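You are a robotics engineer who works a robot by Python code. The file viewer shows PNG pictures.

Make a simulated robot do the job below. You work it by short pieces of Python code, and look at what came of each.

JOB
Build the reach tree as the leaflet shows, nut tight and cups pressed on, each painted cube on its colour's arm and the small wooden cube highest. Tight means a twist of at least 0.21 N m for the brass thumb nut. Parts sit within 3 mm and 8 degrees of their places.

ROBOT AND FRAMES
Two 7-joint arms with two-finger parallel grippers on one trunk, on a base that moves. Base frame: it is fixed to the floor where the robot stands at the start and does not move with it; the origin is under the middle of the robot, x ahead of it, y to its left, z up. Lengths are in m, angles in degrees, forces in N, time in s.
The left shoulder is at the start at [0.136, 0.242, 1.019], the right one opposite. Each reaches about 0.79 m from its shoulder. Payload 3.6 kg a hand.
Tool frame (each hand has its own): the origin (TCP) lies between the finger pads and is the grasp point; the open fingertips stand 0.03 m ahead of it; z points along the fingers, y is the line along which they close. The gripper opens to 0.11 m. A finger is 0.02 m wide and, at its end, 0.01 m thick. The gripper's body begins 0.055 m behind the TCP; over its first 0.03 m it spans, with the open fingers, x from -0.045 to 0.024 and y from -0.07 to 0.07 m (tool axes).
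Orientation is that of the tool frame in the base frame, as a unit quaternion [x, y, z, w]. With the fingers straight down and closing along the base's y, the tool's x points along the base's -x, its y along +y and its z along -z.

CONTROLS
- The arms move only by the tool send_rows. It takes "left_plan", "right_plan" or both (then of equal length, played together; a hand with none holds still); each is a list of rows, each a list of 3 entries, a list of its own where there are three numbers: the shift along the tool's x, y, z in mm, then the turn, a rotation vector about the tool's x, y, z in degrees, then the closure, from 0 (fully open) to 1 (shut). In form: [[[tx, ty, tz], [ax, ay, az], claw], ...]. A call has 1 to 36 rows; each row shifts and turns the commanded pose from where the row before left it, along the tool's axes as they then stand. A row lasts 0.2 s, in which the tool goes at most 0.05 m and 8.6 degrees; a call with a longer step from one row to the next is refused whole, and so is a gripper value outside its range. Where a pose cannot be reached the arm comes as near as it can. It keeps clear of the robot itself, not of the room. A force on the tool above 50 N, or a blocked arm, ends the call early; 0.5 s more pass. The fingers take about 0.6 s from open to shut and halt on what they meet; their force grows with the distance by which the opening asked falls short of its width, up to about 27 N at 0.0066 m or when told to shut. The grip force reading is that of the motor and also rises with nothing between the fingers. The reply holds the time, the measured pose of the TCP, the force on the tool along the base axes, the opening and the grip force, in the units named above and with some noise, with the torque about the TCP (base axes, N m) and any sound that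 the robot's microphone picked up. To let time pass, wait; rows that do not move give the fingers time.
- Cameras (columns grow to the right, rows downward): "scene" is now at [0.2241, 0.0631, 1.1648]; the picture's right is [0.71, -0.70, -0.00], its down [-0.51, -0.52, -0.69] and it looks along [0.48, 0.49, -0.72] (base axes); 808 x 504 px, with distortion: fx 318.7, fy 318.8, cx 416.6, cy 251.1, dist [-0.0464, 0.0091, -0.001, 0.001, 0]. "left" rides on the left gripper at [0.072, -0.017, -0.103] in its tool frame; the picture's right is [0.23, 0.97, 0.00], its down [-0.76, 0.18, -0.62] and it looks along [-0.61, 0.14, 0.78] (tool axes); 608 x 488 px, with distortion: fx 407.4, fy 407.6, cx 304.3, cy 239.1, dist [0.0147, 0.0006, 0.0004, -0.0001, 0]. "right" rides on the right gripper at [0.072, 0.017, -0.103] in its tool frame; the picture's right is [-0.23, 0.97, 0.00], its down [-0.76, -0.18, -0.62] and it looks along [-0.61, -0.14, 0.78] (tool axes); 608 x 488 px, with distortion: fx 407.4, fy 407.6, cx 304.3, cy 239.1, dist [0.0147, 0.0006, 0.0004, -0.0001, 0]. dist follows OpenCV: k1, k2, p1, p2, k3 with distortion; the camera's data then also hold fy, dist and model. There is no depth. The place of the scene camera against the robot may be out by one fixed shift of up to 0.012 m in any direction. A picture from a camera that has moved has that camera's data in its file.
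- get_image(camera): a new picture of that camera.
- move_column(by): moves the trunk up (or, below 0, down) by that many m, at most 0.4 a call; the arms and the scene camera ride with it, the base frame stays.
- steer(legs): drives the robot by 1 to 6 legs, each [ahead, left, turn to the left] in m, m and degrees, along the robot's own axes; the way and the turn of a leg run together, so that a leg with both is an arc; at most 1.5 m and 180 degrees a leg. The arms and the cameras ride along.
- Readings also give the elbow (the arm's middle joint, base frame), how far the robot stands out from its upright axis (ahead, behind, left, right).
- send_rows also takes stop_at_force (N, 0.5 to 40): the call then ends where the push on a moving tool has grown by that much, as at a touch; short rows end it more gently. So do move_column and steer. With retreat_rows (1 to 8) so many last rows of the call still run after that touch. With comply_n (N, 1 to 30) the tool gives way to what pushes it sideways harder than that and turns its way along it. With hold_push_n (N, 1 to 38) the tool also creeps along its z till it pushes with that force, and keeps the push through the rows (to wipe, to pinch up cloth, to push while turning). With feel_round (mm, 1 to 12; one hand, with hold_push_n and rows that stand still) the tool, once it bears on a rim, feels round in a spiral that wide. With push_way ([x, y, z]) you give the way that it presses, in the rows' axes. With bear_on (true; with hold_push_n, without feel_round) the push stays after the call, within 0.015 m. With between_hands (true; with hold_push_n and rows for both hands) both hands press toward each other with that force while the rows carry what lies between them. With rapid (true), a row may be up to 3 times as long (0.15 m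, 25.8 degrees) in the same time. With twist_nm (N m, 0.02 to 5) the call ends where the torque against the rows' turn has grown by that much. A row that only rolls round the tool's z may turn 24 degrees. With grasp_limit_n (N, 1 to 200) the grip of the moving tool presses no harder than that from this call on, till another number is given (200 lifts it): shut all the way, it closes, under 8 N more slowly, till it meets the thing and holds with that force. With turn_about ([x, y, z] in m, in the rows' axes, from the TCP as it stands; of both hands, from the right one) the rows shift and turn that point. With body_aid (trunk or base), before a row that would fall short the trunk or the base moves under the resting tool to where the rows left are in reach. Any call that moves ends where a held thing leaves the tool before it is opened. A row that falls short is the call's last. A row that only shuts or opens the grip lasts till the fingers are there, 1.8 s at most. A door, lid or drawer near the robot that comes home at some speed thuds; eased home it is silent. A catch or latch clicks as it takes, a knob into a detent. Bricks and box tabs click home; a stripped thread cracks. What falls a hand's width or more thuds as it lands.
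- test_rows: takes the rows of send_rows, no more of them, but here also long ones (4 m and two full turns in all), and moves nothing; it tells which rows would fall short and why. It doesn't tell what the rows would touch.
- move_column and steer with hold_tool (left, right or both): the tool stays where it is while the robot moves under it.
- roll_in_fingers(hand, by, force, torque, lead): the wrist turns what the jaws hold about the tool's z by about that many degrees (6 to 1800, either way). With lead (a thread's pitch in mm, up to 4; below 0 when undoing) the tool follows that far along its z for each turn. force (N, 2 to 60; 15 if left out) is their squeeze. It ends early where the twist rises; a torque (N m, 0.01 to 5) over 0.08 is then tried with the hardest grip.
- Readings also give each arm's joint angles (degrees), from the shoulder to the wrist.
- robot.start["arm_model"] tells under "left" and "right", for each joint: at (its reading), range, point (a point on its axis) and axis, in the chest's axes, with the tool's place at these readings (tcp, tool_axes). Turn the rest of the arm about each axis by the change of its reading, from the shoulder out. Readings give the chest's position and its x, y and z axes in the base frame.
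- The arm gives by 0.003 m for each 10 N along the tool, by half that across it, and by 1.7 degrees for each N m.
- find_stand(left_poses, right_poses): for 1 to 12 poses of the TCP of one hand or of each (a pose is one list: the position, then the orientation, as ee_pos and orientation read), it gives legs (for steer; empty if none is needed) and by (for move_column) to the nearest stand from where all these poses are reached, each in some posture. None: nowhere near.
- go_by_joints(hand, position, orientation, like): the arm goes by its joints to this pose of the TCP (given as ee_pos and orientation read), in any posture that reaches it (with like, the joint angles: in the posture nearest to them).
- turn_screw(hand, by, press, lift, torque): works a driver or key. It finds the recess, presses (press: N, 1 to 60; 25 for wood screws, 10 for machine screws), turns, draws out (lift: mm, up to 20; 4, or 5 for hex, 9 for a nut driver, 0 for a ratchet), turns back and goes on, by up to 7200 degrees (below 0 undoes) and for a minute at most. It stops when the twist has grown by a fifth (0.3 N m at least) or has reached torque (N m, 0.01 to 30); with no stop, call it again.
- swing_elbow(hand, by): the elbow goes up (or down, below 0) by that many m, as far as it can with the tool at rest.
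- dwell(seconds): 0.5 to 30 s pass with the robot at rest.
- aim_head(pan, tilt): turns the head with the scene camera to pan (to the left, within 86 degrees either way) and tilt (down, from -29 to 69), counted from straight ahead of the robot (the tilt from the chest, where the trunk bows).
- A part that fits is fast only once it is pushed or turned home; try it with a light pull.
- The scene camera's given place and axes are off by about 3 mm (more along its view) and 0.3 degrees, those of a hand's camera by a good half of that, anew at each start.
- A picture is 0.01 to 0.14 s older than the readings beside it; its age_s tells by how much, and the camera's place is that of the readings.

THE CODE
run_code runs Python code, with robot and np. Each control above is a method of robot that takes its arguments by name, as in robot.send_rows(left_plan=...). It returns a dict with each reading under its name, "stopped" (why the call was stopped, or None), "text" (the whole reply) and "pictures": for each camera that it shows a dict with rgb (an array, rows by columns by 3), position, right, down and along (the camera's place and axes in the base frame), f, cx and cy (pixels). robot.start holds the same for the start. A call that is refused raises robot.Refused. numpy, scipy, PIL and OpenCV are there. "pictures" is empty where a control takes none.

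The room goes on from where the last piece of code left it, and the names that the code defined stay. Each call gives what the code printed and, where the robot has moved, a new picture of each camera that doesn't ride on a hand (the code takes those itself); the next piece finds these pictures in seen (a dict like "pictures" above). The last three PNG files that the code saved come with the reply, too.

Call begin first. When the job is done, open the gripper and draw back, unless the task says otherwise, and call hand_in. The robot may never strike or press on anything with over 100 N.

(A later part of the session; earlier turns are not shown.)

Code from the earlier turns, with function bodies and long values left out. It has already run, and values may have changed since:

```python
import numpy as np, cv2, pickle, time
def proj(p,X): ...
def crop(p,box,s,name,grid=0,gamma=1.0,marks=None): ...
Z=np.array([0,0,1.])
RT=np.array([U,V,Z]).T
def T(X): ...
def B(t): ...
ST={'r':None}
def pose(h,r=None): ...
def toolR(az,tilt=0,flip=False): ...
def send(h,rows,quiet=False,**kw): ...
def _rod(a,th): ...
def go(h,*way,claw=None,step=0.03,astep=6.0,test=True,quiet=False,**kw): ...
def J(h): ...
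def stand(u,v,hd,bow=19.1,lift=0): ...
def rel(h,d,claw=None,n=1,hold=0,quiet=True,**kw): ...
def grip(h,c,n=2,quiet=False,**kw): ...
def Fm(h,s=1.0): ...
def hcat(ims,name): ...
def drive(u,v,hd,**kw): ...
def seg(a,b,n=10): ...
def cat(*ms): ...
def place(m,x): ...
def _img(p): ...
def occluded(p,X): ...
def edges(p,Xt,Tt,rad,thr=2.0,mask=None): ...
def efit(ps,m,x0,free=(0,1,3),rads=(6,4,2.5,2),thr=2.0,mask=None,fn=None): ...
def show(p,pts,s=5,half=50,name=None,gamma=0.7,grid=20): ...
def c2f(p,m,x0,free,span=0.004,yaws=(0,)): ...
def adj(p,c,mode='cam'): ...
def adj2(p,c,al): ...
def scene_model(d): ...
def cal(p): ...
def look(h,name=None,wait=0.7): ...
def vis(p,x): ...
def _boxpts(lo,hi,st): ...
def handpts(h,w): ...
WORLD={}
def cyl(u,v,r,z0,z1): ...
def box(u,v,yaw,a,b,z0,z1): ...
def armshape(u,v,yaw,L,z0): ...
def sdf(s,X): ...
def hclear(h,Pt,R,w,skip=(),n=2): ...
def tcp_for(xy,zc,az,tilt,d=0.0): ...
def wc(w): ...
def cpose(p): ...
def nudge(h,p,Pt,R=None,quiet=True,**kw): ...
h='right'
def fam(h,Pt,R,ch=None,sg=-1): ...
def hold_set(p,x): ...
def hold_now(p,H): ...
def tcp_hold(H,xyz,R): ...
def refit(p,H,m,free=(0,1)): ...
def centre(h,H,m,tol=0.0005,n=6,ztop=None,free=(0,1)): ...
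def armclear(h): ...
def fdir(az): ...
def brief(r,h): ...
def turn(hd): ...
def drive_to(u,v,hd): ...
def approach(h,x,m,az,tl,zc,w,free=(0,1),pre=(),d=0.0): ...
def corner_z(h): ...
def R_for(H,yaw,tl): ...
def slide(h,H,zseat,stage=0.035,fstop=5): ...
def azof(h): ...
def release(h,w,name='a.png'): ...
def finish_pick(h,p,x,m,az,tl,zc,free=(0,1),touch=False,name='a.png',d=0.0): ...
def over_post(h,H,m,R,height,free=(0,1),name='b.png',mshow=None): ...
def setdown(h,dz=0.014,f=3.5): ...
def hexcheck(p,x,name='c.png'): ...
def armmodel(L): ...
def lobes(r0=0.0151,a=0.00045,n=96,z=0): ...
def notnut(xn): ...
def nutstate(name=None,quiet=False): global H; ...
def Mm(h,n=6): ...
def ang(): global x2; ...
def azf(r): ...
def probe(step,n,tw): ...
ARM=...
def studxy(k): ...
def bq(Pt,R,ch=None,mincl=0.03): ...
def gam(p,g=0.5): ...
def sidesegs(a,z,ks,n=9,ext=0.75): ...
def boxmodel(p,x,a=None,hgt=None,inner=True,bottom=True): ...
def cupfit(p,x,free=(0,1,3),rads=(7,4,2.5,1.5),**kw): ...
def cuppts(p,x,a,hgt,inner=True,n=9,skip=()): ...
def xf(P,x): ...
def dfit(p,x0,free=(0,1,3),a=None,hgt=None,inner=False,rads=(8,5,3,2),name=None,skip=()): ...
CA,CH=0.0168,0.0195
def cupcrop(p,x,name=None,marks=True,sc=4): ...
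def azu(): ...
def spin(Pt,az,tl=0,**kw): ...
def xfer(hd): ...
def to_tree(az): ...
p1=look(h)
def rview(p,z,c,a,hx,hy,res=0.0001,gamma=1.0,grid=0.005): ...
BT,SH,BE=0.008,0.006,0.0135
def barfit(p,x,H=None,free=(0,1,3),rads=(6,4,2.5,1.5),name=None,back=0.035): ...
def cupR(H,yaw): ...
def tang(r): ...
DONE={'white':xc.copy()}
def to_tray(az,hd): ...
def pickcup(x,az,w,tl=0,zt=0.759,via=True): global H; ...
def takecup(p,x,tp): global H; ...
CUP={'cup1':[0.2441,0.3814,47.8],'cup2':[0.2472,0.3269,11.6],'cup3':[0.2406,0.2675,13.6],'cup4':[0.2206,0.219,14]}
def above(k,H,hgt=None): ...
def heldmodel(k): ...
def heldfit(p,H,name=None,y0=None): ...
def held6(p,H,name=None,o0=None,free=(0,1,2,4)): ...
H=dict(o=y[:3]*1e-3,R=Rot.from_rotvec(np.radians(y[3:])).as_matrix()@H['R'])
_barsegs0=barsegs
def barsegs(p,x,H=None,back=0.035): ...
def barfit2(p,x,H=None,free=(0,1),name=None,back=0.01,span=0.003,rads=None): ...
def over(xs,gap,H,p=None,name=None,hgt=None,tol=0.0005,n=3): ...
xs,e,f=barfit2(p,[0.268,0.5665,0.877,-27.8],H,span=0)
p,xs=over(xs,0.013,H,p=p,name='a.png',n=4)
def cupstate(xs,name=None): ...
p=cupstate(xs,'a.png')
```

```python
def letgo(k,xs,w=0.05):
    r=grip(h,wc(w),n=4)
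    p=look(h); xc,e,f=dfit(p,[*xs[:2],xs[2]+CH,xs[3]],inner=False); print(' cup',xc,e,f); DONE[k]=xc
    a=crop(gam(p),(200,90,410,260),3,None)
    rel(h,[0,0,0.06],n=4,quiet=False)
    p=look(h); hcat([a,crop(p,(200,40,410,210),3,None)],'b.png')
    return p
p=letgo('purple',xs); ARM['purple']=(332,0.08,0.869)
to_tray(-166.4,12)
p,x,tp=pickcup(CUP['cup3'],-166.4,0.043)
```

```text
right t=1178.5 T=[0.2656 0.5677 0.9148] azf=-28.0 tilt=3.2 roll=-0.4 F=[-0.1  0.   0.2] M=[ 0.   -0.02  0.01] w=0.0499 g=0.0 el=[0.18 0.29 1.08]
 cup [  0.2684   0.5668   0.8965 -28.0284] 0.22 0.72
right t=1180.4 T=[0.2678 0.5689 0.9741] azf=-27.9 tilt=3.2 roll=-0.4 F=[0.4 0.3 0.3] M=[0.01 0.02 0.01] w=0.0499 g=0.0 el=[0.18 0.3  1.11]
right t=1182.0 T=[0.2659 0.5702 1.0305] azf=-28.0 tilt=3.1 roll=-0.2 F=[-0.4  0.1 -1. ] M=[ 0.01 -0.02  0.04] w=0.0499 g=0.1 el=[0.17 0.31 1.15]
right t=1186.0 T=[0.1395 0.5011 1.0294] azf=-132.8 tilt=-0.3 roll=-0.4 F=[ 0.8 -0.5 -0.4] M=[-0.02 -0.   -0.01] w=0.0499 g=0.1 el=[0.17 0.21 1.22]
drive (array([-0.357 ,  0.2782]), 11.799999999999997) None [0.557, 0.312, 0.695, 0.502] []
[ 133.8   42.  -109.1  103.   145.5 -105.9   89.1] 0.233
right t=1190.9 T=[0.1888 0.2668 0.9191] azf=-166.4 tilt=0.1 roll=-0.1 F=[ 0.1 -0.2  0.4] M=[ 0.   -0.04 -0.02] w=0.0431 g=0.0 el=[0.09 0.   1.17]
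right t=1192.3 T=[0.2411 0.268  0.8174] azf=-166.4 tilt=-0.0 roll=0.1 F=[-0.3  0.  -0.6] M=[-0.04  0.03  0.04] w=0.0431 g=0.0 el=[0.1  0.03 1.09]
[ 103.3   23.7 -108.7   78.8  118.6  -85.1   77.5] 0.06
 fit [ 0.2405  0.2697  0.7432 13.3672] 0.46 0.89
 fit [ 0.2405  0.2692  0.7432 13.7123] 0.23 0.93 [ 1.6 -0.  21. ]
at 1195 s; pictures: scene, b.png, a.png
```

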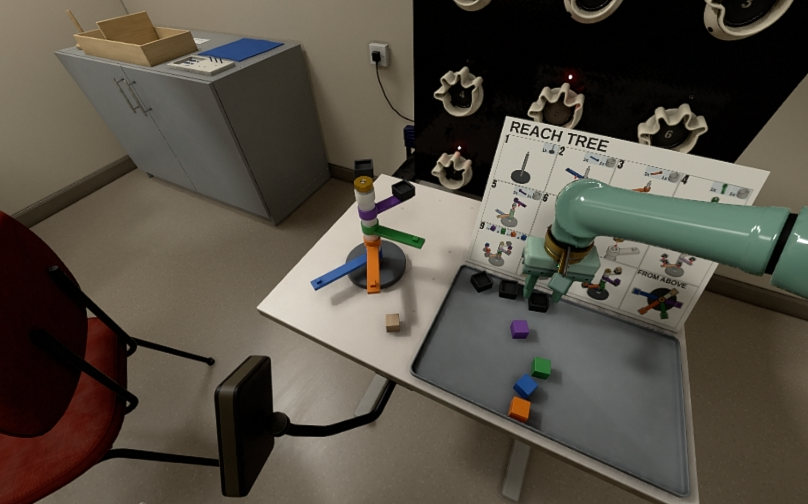

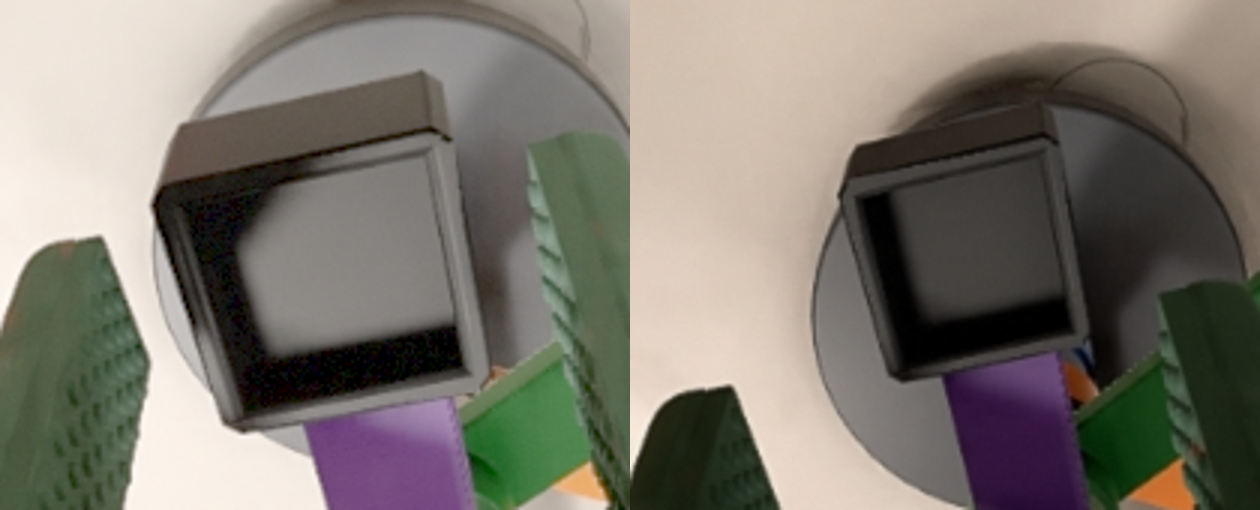

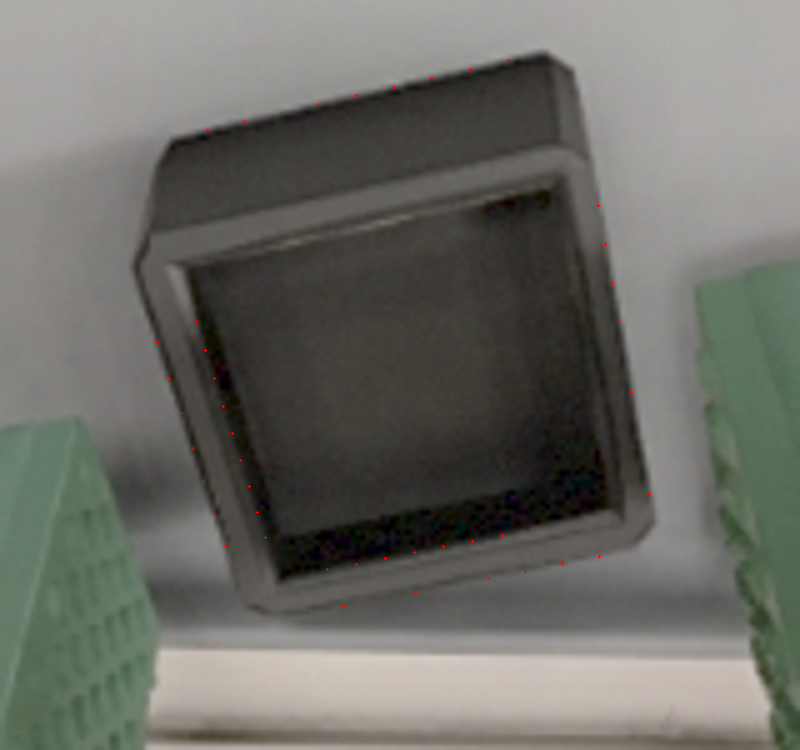

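```python
takecup(p,x,tp); WORLD.pop('cup3',None)
p=look(h,wait=0); y0=held6(p,H,o0=[H['o'][0],0.0004,H['o'][2]],free=(0,1)); held6(p,H,o0=y0[:3]*1e-3)
H['o']=y0[:3]*1e-3
to_tree(-88)
p=look(h,wait=0.5); held6(p,H); brief(ST['r'],h)
ARM['green']=(272.5,0.095,0.831)
p,xs=above('green',H)
y=held6(p,H,name='a.png')
```

```text
right t=1196.6 T=[0.2399 0.2682 0.7607] azf=-166.5 tilt=-0.0 roll=0.0 F=[-0.5 -1.1  0.5] M=[ 0.   -0.01  0.02] w=0.0431 g=0.1 el=[0.1  0.04 1.06]
 fit [ 0.2411  0.2682  0.7432 13.9429] 0.59 0.78 [-0.6  0.5  2.2]
right t=1198.3 T=[0.24   0.2682 0.7609] azf=-166.5 tilt=-0.0 roll=0.0 F=[ 0.1 -0.1 -0. ] M=[-0.04  0.02 -0.01] w=0.0332 g=26.7 el=[0.1  0.04 1.06]
 held [ 0.2408  0.2687  0.7432 13.8638] 0.46 0.87 [-0.0003  0.0001  0.0179]
 lifted [-0.05  0.05  0.   -0.22] 0.43 0.98
 held6 [-0.05  0.2  17.86  0.    0.    0.  ] 0.49 0.96
 held6 [-0.65  0.37 15.66  0.    7.35  0.  ] 0.36 0.92
right t=1203.1 T=[0.1888 0.2691 0.9002] azf=-166.5 tilt=0.1 roll=0.0 F=[ 0.2 -0.2 -0.8] M=[ 0.03 -0.01  0.  ] w=0.0332 g=27.3 el=[0.1  0.01 1.16]
right t=1205.1 T=[0.1791 0.1841 1.0301] azf=-122.1 tilt=-0.0 roll=-0.5 F=[ 0.  -0.1  0. ] M=[-0.03  0.    0.  ] w=0.0332 g=27.3 el=[ 0.06 -0.08  1.2 ]
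drive (array([-0.3565,  0.2824]), 45.900000000000006) None [0.56, 0.32, 0.695, 0.503] []
(array([-0.3566,  0.2825]), 45.8) [ 126.3   43.1  -99.4  103.2  144.7 -113.6   50.5] 0.2
 held6 [-1.78  0.21 21.87  0.    2.48  0.  ] 0.58 0.86
right t=1209.0 T=[0.1404 0.5    1.0304] azf=-88.2 tilt=0.1 roll=-0.5 F=[-0.1 -0.2 -0.3] M=[ 0.03 -0.03  0.  ] w=0.0332 g=27.8 el=[0.18 0.21 1.2 ]
right t=1210.1 T=[0.2016 0.5089 1.0293] azf=-87.7 tilt=0.2 roll=-0.3 F=[ 0.4 -0.1  0.7] M=[0.03 0.03 0.01] w=0.0332 g=27.5 el=[0.19 0.22 1.19]
right t=1211.5 T=[0.2022 0.5227 0.9207] azf=-87.7 tilt=-0.3 roll=0.0 F=[0.3 0.6 0.5] M=[-0.03  0.   -0.01] w=0.0332 g=26.2 el=[0.2  0.23 1.12]
[ 108.8   41.9  -97.2   91.3  126.9 -104.4   35.2] 0.141
 stud [  0.2003   0.5102   0.839  -88.1699] 0.38 0.99 dir -88.62031311616028 L 0.09458357139249086
 held6 [-3.27 -1.33 24.63  0.    1.13  0.  ] 0.38 0.96
at 1212 s; pictures: scene, b.png, a.png
```

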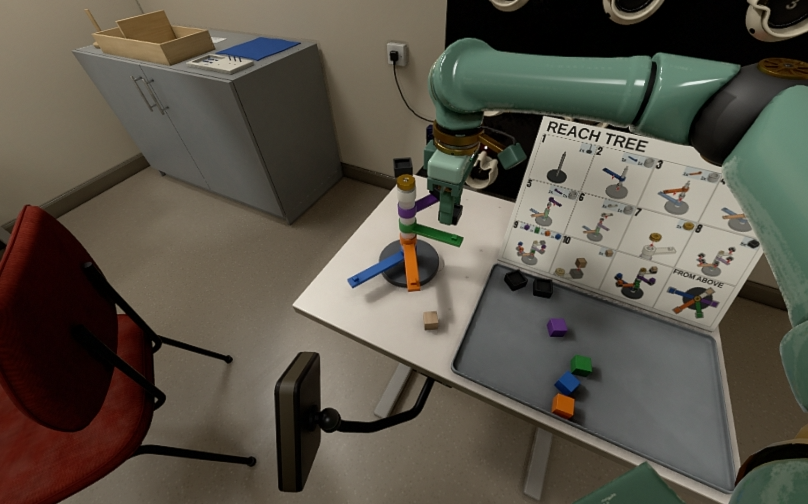

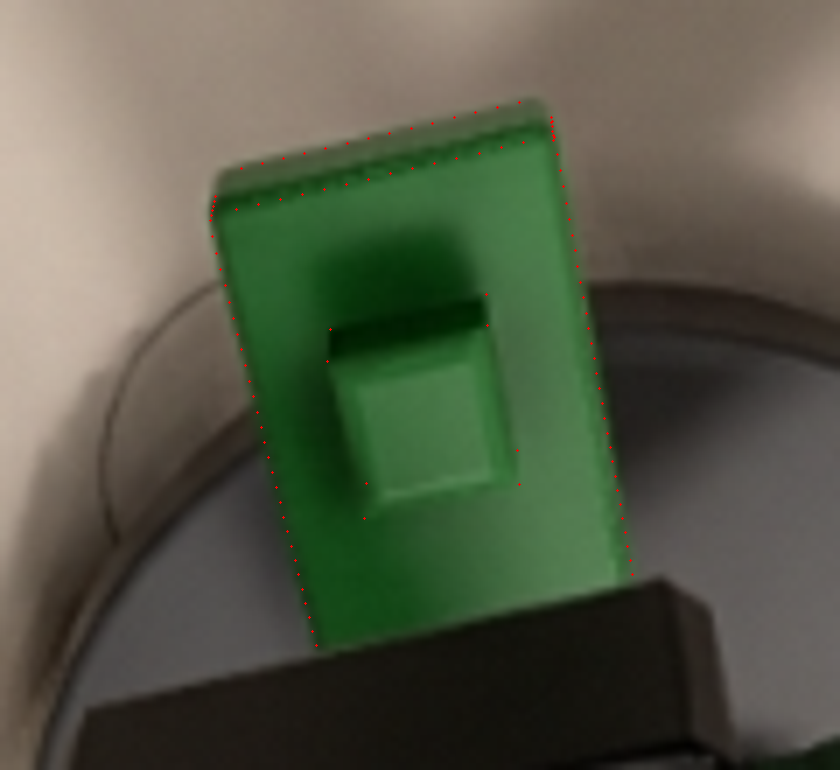

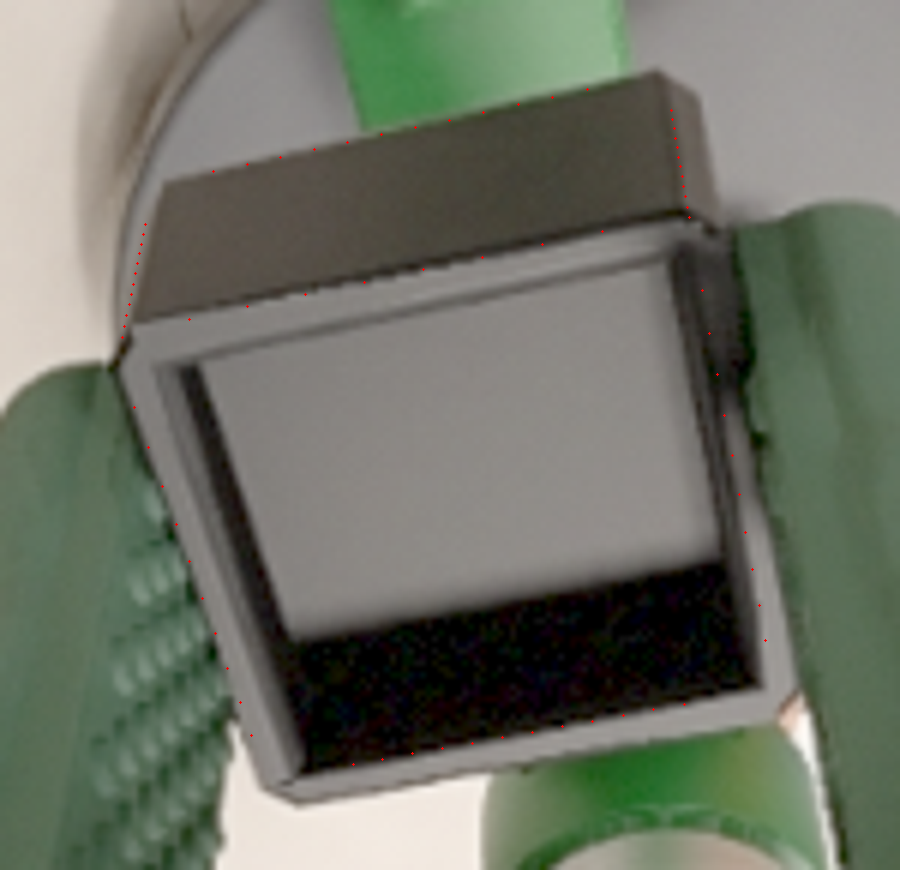

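```python
def heldshow(p,H,name=None):
    Pt,R=cpose(p); Rt=RT.T@R; c=0.0016; a=CA
    Q=np.array([[a,-a+c,CH],[a,a-c,CH],[a-c,a,CH],[-a,-a+c,0],[-a,a-c,0],[-a+c,a,0],[-a+c,-a,0],[a-c,-a,0],[a-c,a,0],[a,a-c,0],[a,-a+c,0]])
    Ro=H['R']@np.diag([1,-1,-1.]); k=np.round(np.degrees(np.arctan2(Ro[1,0],Ro[0,0]))/90); Ro=Ro@_rod(Z,-k*np.pi/2)
    P=np.vstack([Q]+[np.linspace(Q[i],Q[j],8) for i,j in((0,1),(3,4),(9,10))])
    return crop(gam(p),(230,105,380,250),6,name,marks=proj(p,B((P@Ro.T+H['o'])@Rt.T+Pt)))
heldshow(p,H,'a.png')
xs[3]=-88.3
p,xs=over(xs,0.013,H,p=p,name='b.png',n=4)
```

```text
gap 12.2 stud [  0.2005   0.5103   0.839  -88.3   ] 0.42 0.77 err [-0.1  -0.99] yaw -0.1
 gap 15.0 stud [  0.201    0.5102   0.839  -88.3   ] 0.22 0.72 err [0.96 0.49] yaw -0.1
 gap 12.5 stud [  0.1999   0.5095   0.839  -88.3   ] 0.26 0.63 err [-0.64 -0.4 ] yaw -0.0
 gap 13.4 stud [  0.2001   0.5103   0.839  -88.3   ] 0.6 0.53 err [0.16 0.86] yaw -0.1
at 1219 s; pictures: scene, a.png, b.png
```

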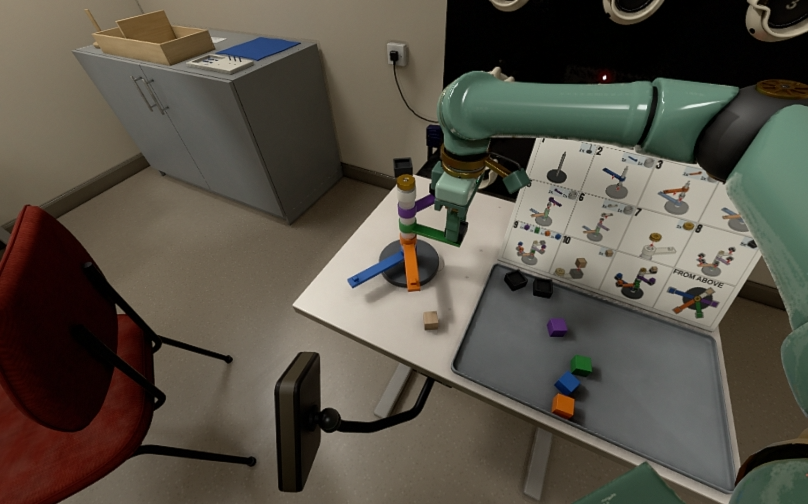

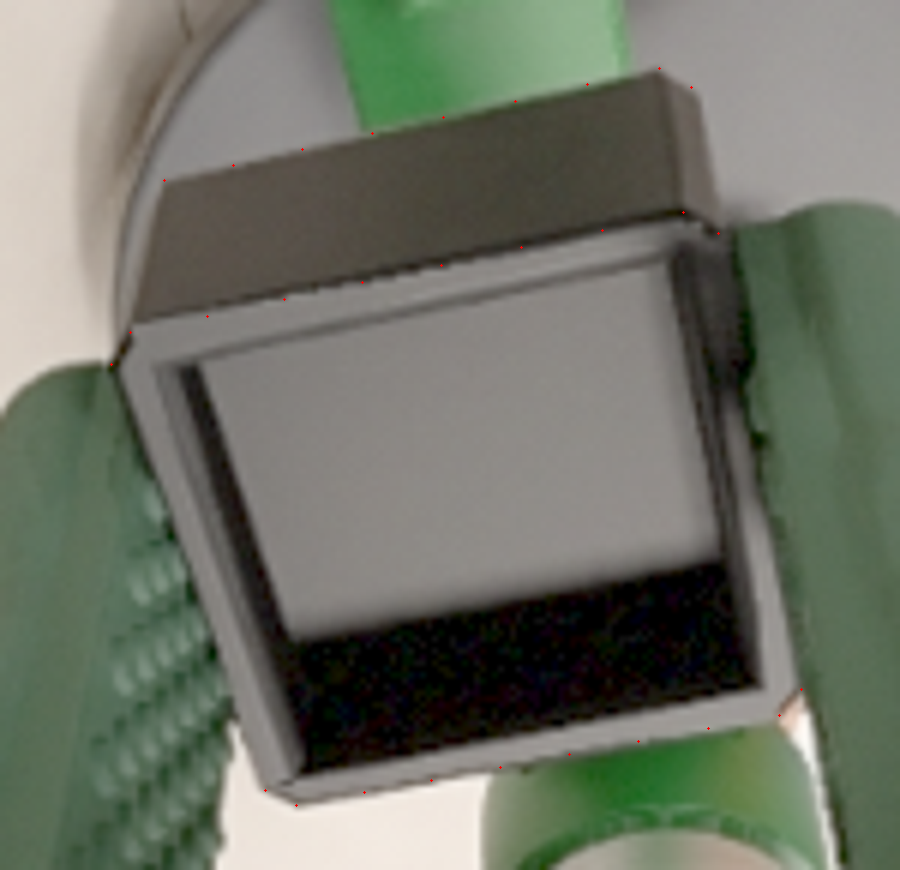

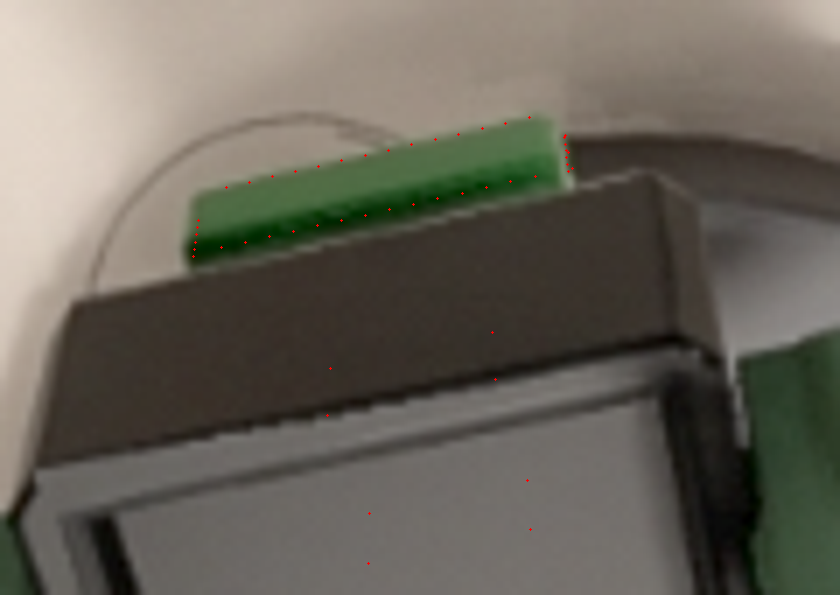

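```python
def cupstate(xs,name=None):
    F=Fm(h,0.6); p=look(h,wait=0); x0=hold_now(p,H); M=np.array(ST['r'][h+'_ft_torque'])@RT
    print(f' gap {(x0[2]-CH-xs[2])*1e3:.1f} (tcp {(T(pose(h)[0])[2]-H["o"][2]-CH-xs[2])*1e3:.1f}) F',np.round(F,1),'M',np.round(M,2),'err',np.round((xs-x0)[:2]*1e3,2))
    if name: heldshow(p,H,name)
    return p
def push_on(xs,corr,gap):
    P,R=pose(h); n1=5; d1=R.T@(RT@np.array([corr[0],corr[1],-(gap-0.008)]))*1000/n1; d2=R.T@(RT@np.array([0,0,-1.0]))
    r=send(h,[[d1.tolist(),[0,0,0],1.0]]*n1+[[d2.tolist(),[0,0,0],1.0]]*12,stop_at_force=6)
    p=cupstate(xs,'a.png'); return r,p
r,p=push_on(xs,(0.0003,0.0006),0.0134)
```

```text
right t=1222.8 T=[0.2017 0.5104 0.8753] azf=-88.6 tilt=-0.1 roll=-0.2 F=[ 2.   2.7 -1.2] M=[-0.04 -0.01  0.01] w=0.0332 g=27.5 el=[0.2  0.22 1.1 ] | heard: snap | stopped in row 17 (right hand): the force on the tool changed by as much as was asked
 gap -0.2 (tcp -1.1) F [ 2.   1.6 -0.3] M [-0.1   0.    0.01] err [-0.42  0.37]
at 1223 s; pictures: scene, a.png
```

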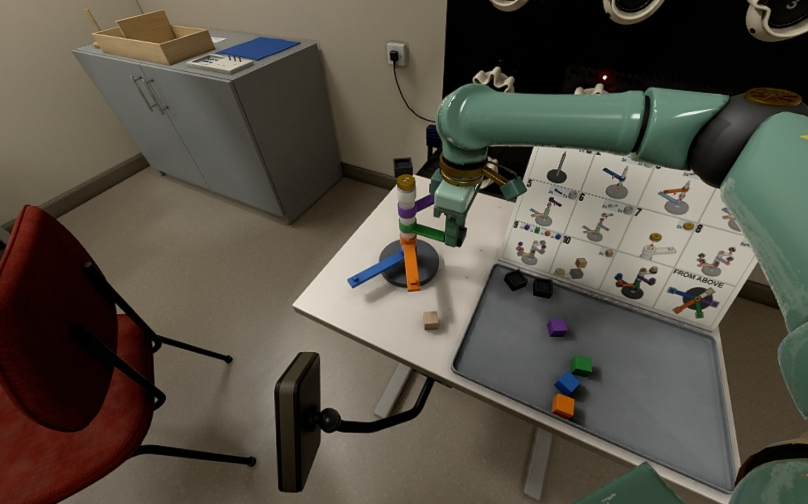

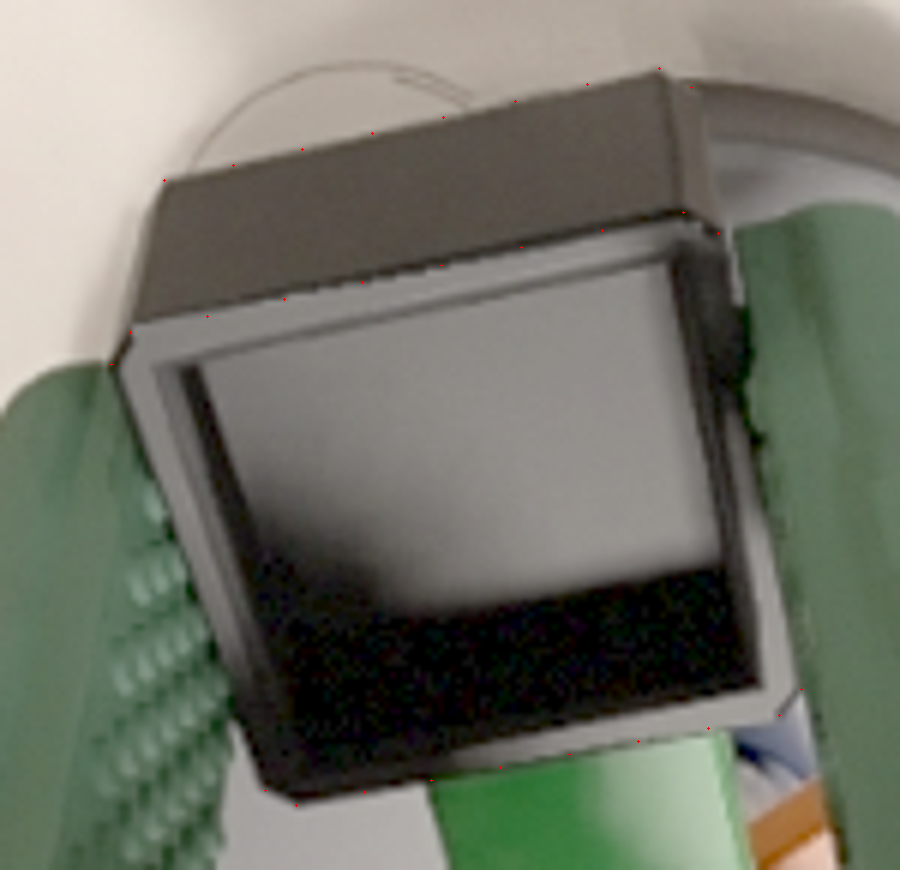

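```python
p=letgo('green',xs); ARM['green']=(271.7,0.095,0.831)
for c in ('cup1','cup2'):
    x=CUP[c]; WORLD[c]=box(x[0],x[1],x[2],0.0168,0.0168,0.7237,0.7432)
for c,das in (('cup1',(90,180)),('cup2',(180,))):
    x=CUP[c]
    for da in das:
        for tl in (0,-8,-12,-16):
            R=toolR(x[2]+da,tl,True); Pt=np.r_[x[:2],0.736]-(RT.T@R)[:,2]*0.024
            print(c,x[2]+da,tl,[bq(Pt,R,stand(-0.358,0.28,hd,13.1,0.074)) for hd in (25,32)],hclear(h,Pt,R,0.041,skip=(c,),n=3))
```

```text
right t=1224.3 T=[0.2001 0.5097 0.8753] azf=-88.6 tilt=-0.1 roll=-0.2 F=[0.6 0.3 0.2] M=[-0.01  0.02 -0.04] w=0.0503 g=0.1 el=[0.2  0.22 1.1 ]
 cup [  0.2008   0.5103   0.8585 -87.9565] 0.52 0.86
right t=1226.3 T=[0.2028 0.5078 0.9343] azf=-88.6 tilt=-0.1 roll=-0.2 F=[ 0.4  0.1 -0.3] M=[0.04 0.01 0.02] w=0.0503 g=0.0 el=[0.2  0.22 1.13]
Traceback (most recent call last):
  File "code171", line 9, in <module>
    print(c,x[2]+da,tl,[bq(Pt,R,stand(-0.358,0.28,hd,13.1,0.074)) for hd in (25,32)],hclear(h,Pt,R,0.041,skip=(c,),n=3))
                                                                                     ~~~~~~^^^^^^^^^^^^^^^^^^^^^^^^^^^^
IndexError: string index out of range
at 1227 s; pictures: scene, b.png
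```

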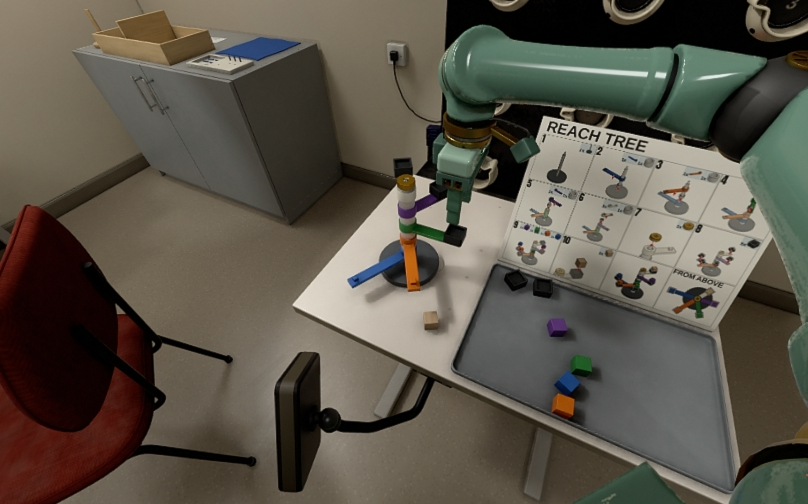

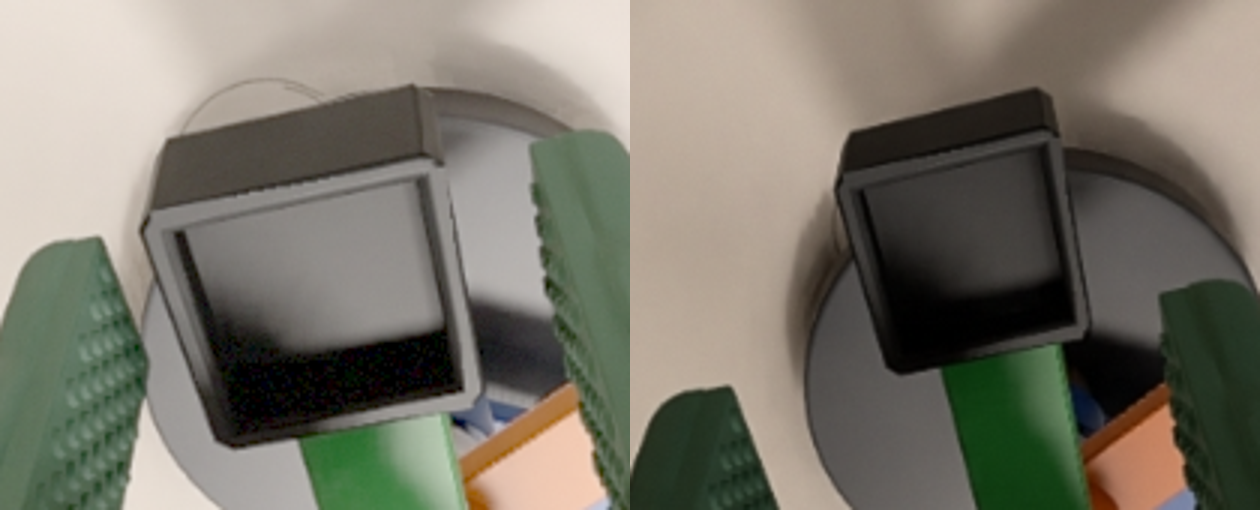

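```python
print(WORLD['cg'],WORLD['tgreen'],WORLD['cup1'],WORLD['leaf'] if len(str(WORLD['leaf']))<600 else '')
for c in ('cup1','cup2'):
    x=CUP[c]; WORLD[c]=[box(x[0],x[1],x[2],0.0168,0.0168,0.7237,0.7432)]
for c,das in (('cup1',(90,180)),('cup2',(180,))):
    x=CUP[c]
    for da in das:
        for tl in (0,-8,-12,-16):
            R=toolR(x[2]+da,tl,True); Pt=np.r_[x[:2],0.736]-(RT.T@R)[:,2]*0.024
            print(c,x[2]+da,tl,[bq(Pt,R,stand(-0.358,0.28,hd,13.1,0.074)) for hd in (25,32)],hclear(h,Pt,R,0.041,skip=(c,),n=3))
```

```text
[('b', 0.1078, 0.24, 10, 0.0125, 0.0125, 0.7235, 0.7485)] [('c', np.float64(0.1987), np.float64(0.605), 0.017, 0.831, 0.851), ('b', np.float64(0.20054967332523255), np.float64(0.5520322861679879), 272, 0.053, 0.0105, 0.831, 0.837), ('b', np.float64(0.2020154521867376), np.float64(0.5100578714331859), 272, 0.005, 0.005, 0.831, 0.842)] ('b', 0.2441, 0.3814, 47.8, 0.0168, 0.0168, 0.7237, 0.7432) 
cup1 137.8 0 [([97, 24, -110, 73, 113, -79, 139], 33), ([101, 35, -117, 83, 112, -73, 142], 30)] [(-1.0, 'body', 'leaf'), (1.0, 'fing', 'rim'), (10.8, 'fing', 'leaf')]
cup1 137.8 -8 [([103, 19, -121, 75, 112, -76, 146], 26), ([105, 31, -124, 85, 109, -74, 151], 21)] [(0.5, 'fing', 'rim'), (7.3, 'body', 'leaf'), (10.5, 'fing', 'cup2')]
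cup1 137.8 -12 [([53, 6, -33, 75, 67, -140, 148], 24), ([108, 27, -129, 85, 108, -73, 154], 18)] [(0.2, 'fing', 'rim'), (10.3, 'fing', 'cup2'), (11.6, 'body', 'leaf')]
cup1 137.8 -16 [([51, 2, -30, 76, 59, -141, 146], 23), ([42, -3, -9, 86, 44, -147, 136], 17)] [(0.1, 'fing', 'rim'), (10.1, 'fing', 'cup2'), (12.1, 'fing', 'leaf')]
cup1 227.8 0 [([84, 26, -88, 73, 104, -95, 54], 49), ([82, 39, -86, 83, 103, -94, 58], 61)] [(-3.7, 'body', 'leaf'), (-0.4, 'fing', 'rim'), (6.8, 'fing', 'cup2')]
cup1 227.8 -8 [([84, 31, -89, 82, 95, -85, 55], 54), ([86, 43, -94, 91, 95, -81, 59], 53)] [(-0.9, 'fing', 'rim'), (3.8, 'body', 'leaf'), (6.1, 'fing', 'cup2')]
cup1 227.8 -12 [([83, 34, -90, 86, 90, -80, 56], 57), ([85, 46, -95, 95, 89, -76, 60], 49)] [(-1.1, 'fing', 'rim'), (5.6, 'fing', 'cup2'), (7.7, 'body', 'leaf')]
cup1 227.8 -16 [([83, 36, -91, 90, 85, -76, 58], 54), ([85, 48, -95, 98, 84, -72, 62], 46)] [(-1.0, 'fing', 'rim'), (5.2, 'fing', 'cup2'), (10.7, 'fing', 'leaf')]
cup2 191.6 0 [([83, 36, -87, 82, 103, -94, 89], 59), ([84, 48, -91, 90, 103, -89, 91], 54)] [(0.0, 'fing', 'cup1'), (9.9, 'fing', 'rim'), (10.7, 'body', 'leaf')]
cup2 191.6 -8 [([83, 38, -89, 90, 93, -89, 94], 54), ([85, 50, -94, 98, 92, -85, 97], 46)] [(0.0, 'fing', 'cup1'), (9.1, 'fing', 'rim'), (21.1, 'fing', 'leaf')]
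cup2 191.6 -12 [([83, 40, -90, 93, 87, -88, 98], 51), ([91, 51, -103, 101, 87, -79, 101], 43)] [(0.0, 'fing', 'cup1'), (8.9, 'fing', 'rim'), (20.9, 'fing', 'leaf')]
cup2 191.6 -16 [([87, 40, -98, 97, 82, -82, 102], 47), ([91, 51, -105, 104, 81, -78, 106], 40)] [(0.0, 'fing', 'cup1'), (8.6, 'fing', 'rim'), (20.6, 'fing', 'leaf')]
at 1227 s; pictures: none, as the robot has not moved
```

```python
def pickcup(x,az,w,tl=0,zt=0.759,off=(0,0)):
    x=np.array([x[0],x[1],0.7237+CH,x[2]]); da=az-x[3]
    def tp(x,up): 
        R=toolR(x[3]+da,tl,True); return np.r_[x[:2]+off,0.736+up]-(RT.T@R)[:,2]*(zt-0.736),R
    Pt,R=tp(x,0.057)
    spin([min(Pt[0],0.19),Pt[1],0.92],az,tl,claw=wc(w))
    go(h,(Pt,R),claw=wc(w)); print(J(h),armclear(h))
    p=look(h); x,e,f=dfit(p,x); print(' fit',x,e,f)
    nudge(h,p,*tp(x,0.020))
    p=look(h); x,e,f=dfit(p,x,inner=True,rads=(5,3,2)); o=cpose(p)[0]-tp(x,0)[0]; print(' fit',x,e,f,np.round(o*1e3,1))
    crop(gam(p),(200,60,450,260),4,'a.png',marks=proj(p,B(xf(cuppts(p,x,CA,CH,True)[0],x))))
    return p,x,tp
to_tray(-168.4,22)
p,x,tp=pickcup(CUP['cup2'],-168.4,0.041,off=-0.0018*fdir(101.6)[:2])
x1,e,f=dfit(p,[0.2441,0.3814,0.7432,47.8]); print(x1,e,f,armclear(h))
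```

```text
right t=1228.3 T=[0.2019 0.5111 1.0304] azf=-88.6 tilt=-0.1 roll=-0.2 F=[ 0.6  0.2 -0.2] M=[0.   0.03 0.02] w=0.0503 g=0.0 el=[0.19 0.22 1.18]
right t=1231.1 T=[0.1384 0.5029 1.0301] azf=-145.1 tilt=0.2 roll=-0.0 F=[0.  0.3 0. ] M=[ 0.   -0.01 -0.02] w=0.0503 g=0.0 el=[0.18 0.21 1.23]
drive (array([-0.3574,  0.2749]), 21.700000000000003) None [0.56, 0.322, 0.695, 0.497] []
[ 135.2   40.5 -111.6  102.1  145.9 -103.5   99.3] 0.227
right t=1235.4 T=[0.1894 0.321  0.9204] azf=-168.5 tilt=-0.2 roll=-0.2 F=[ 0.   0.  -0.1] M=[-0.02  0.01  0.  ] w=0.0412 g=0.0 el=[0.13 0.05 1.18]
right t=1236.7 T=[0.2473 0.3266 0.8151] azf=-167.9 tilt=0.3 roll=0.2 F=[ 0.6 -0.2 -0.9] M=[-0.   -0.01  0.03] w=0.0412 g=0.1 el=[0.14 0.08 1.1 ]
[ 104.8   30.  -111.3   82.4  118.6  -82.7   84.8] 0.053
 fit [ 0.2461  0.3296  0.7432 11.6355] 0.36 0.81
 fit [ 0.2471  0.3291  0.7432 11.9347] 0.41 0.96 [-0.9 -0.  21.1]
[ 0.2428  0.3838  0.7432 47.9434] 0.41 0.89 0.054
at 1239 s; pictures: scene, a.png
```

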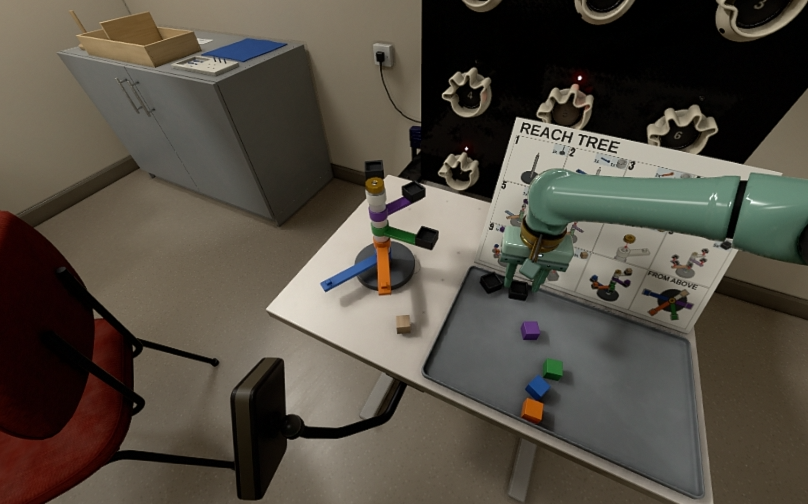

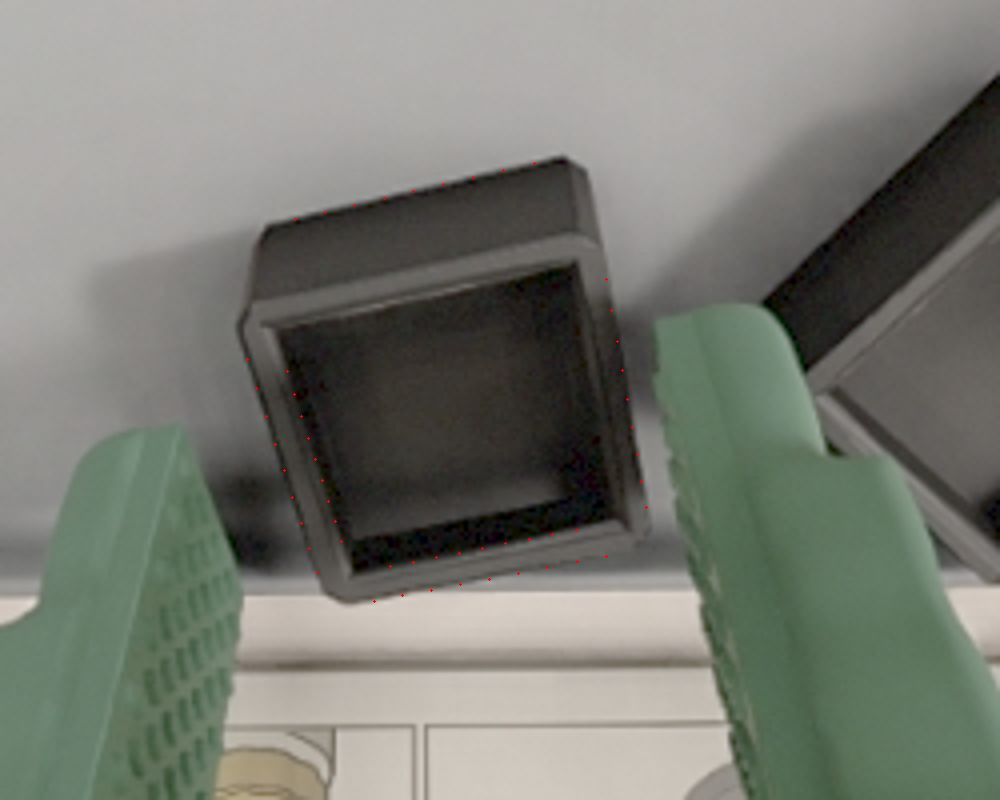

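```python
takecup(p,x,tp); WORLD.pop('cup2',None)
p=look(h,wait=0); y0=held6(p,H,o0=[H['o'][0],0.0003,H['o'][2]],free=(0,1)); H['o']=y0[:3]*1e-3
heldshow(p,H,'c.png')
to_tree(-148)
ARM['orange']=(212.5,0.110,0.793)
p,xs=above('orange',H)
heldshow(p,H,'a.png')
```

```text
right t=1241.0 T=[0.2466 0.328  0.7586] azf=-168.0 tilt=0.2 roll=-0.3 F=[-0.2  0.8  0.2] M=[ 0.03 -0.01  0.  ] w=0.0412 g=0.0 el=[0.14 0.09 1.07]
 fit [ 0.2469  0.3284  0.7432 12.2071] 0.48 0.81 [-0.6  1.9  0.8]
right t=1243.1 T=[0.2473 0.3278 0.7581] azf=-168.1 tilt=-0.2 roll=-0.1 F=[0.1 0.  0.6] M=[-0.01 -0.02  0.01] w=0.0334 g=26.6 el=[0.14 0.09 1.07]
 held [ 0.2465  0.3281  0.7432 12.3478] 0.46 0.96 [0.0003 0.0003 0.0155]
 lifted [-0.09  0.02  0.    0.36] 0.35 0.96
 held6 [ 0.35  0.3  15.52  0.    0.    0.  ] 0.26 0.97
right t=1248.1 T=[0.1905 0.3264 0.8998] azf=-168.1 tilt=-0.2 roll=-0.1 F=[-0.1 -0.2  0.5] M=[-0.03  0.01  0.01] w=0.0334 g=26.8 el=[0.13 0.05 1.17]
right t=1249.4 T=[0.186  0.2737 1.0306] azf=-171.9 tilt=0.2 roll=0.3 F=[0.6 0.7 0.7] M=[-0.01 -0.   -0.04] w=0.0334 g=26.9 el=[0.1  0.   1.23]
drive (array([-0.3597,  0.2786]), 45.900000000000006) None [0.557, 0.32, 0.696, 0.502] []
(array([-0.3597,  0.2786]), 45.900000000000006) [ 135.6   41.9 -111.6  103.2  146.2 -103.9  102.1] 0.231
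right t=1253.2 T=[0.1048 0.5461 1.0295] azf=-147.5 tilt=-0.1 roll=-0.1 F=[-0.5  0.4 -0.3] M=[ 0.02  0.   -0.02] w=0.0334 g=27.1 el=[0.16 0.26 1.24]
right t=1254.9 T=[0.1177 0.5515 0.8812] azf=-147.9 tilt=0.0 roll=0.2 F=[ 0.8  0.2 -0.7] M=[ 0.01 -0.02 -0.01] w=0.0334 g=26.8 el=[0.18 0.28 1.15]
[ 115.9   31.9 -113.3   99.2  123.5  -85.8  102.4] 0.17
 stud [   0.1024    0.5484    0.801  -148.8947] 0.39 1.0 dir -149.44720233366044 L 0.11104574869645348
at 1256 s; pictures: scene, c.png, b.png, a.png
```

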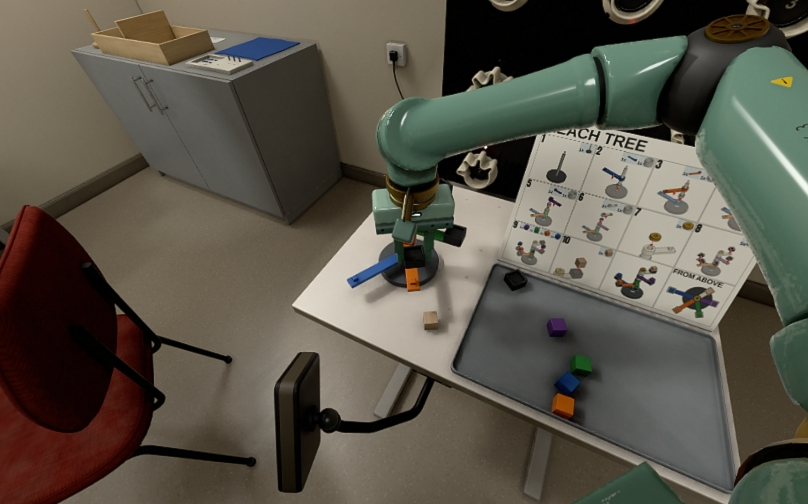

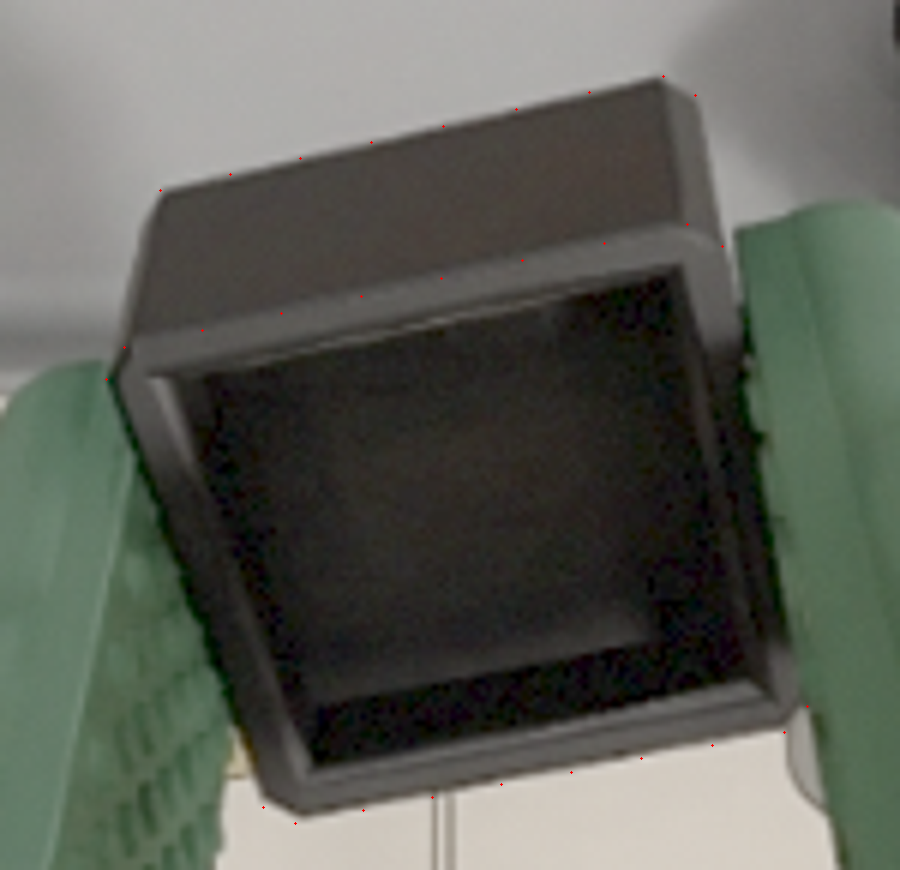

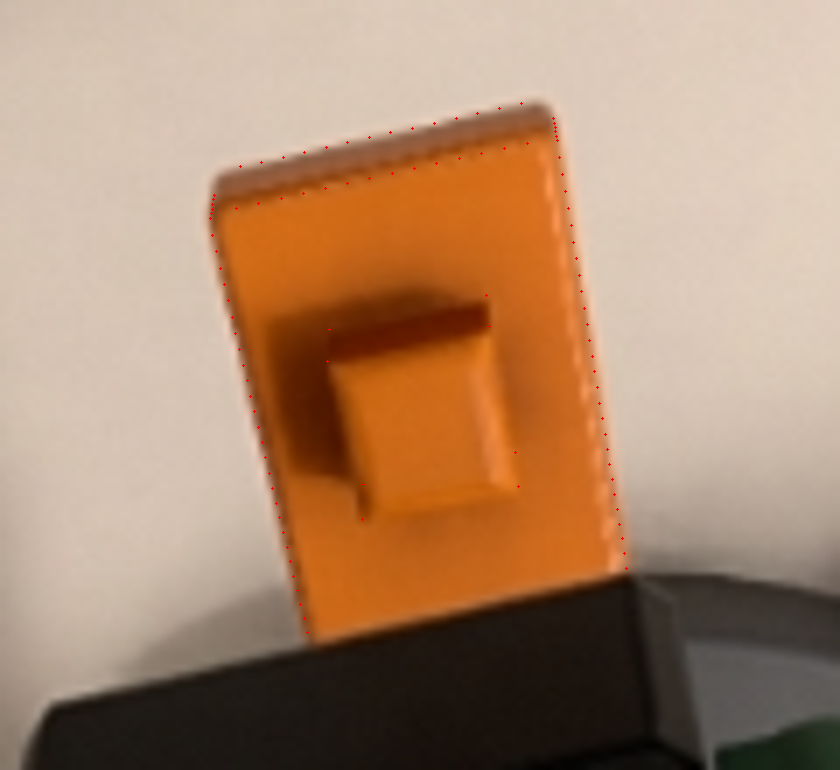

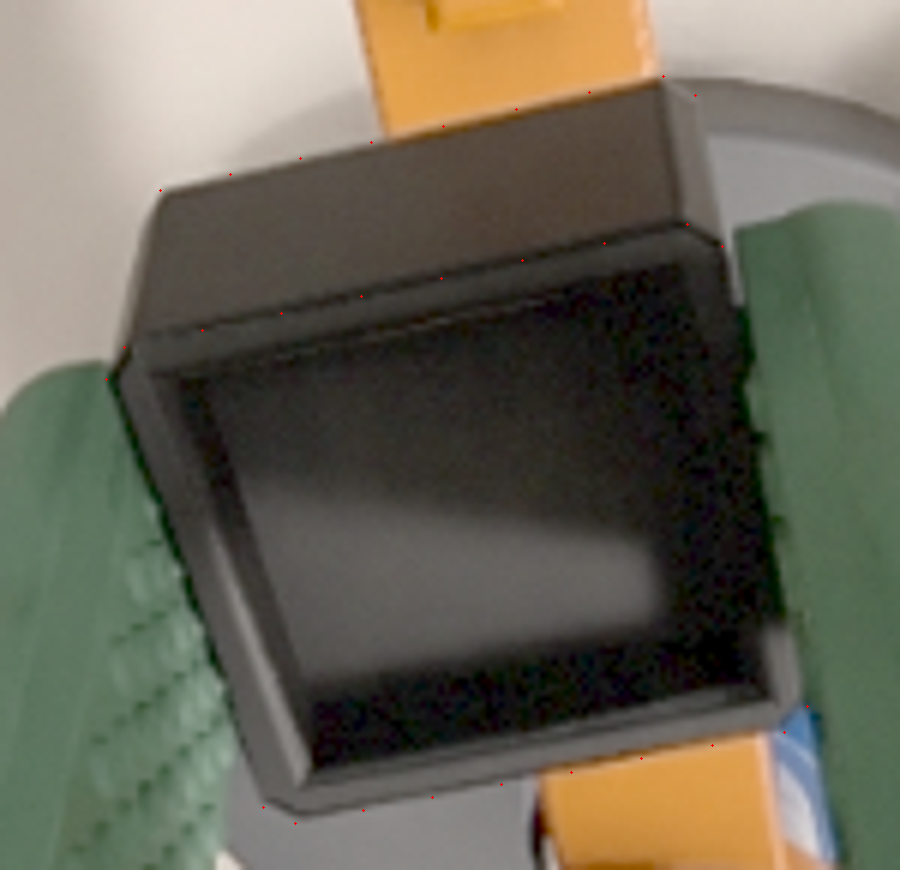

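```python
p,xs=over(xs,0.013,H,p=p,name='b.png',n=4,tol=0.0006)
xc=hold_now(p,H); corr=(xs-xc)[:2]; gap=xc[2]-CH-xs[2]
```

```text
gap 13.6 stud [   0.1031    0.5484    0.801  -148.8947] 0.19 0.71 err [-0.65 -0.76] yaw 0.0
 gap 12.1 stud [   0.1032    0.5481    0.801  -148.8947] 0.31 0.69 err [-0.34 -0.76] yaw 0.1
 gap 12.8 stud [   0.1038    0.5485    0.801  -148.8947] 0.51 1.0 err [0.76 0.87] yaw 0.0
 gap 13.1 stud [   0.1031    0.5475    0.801  -148.8947] 0.29 0.69 err [-1.09 -0.32] yaw 0.1
at 1262 s; pictures: scene, b.png
```

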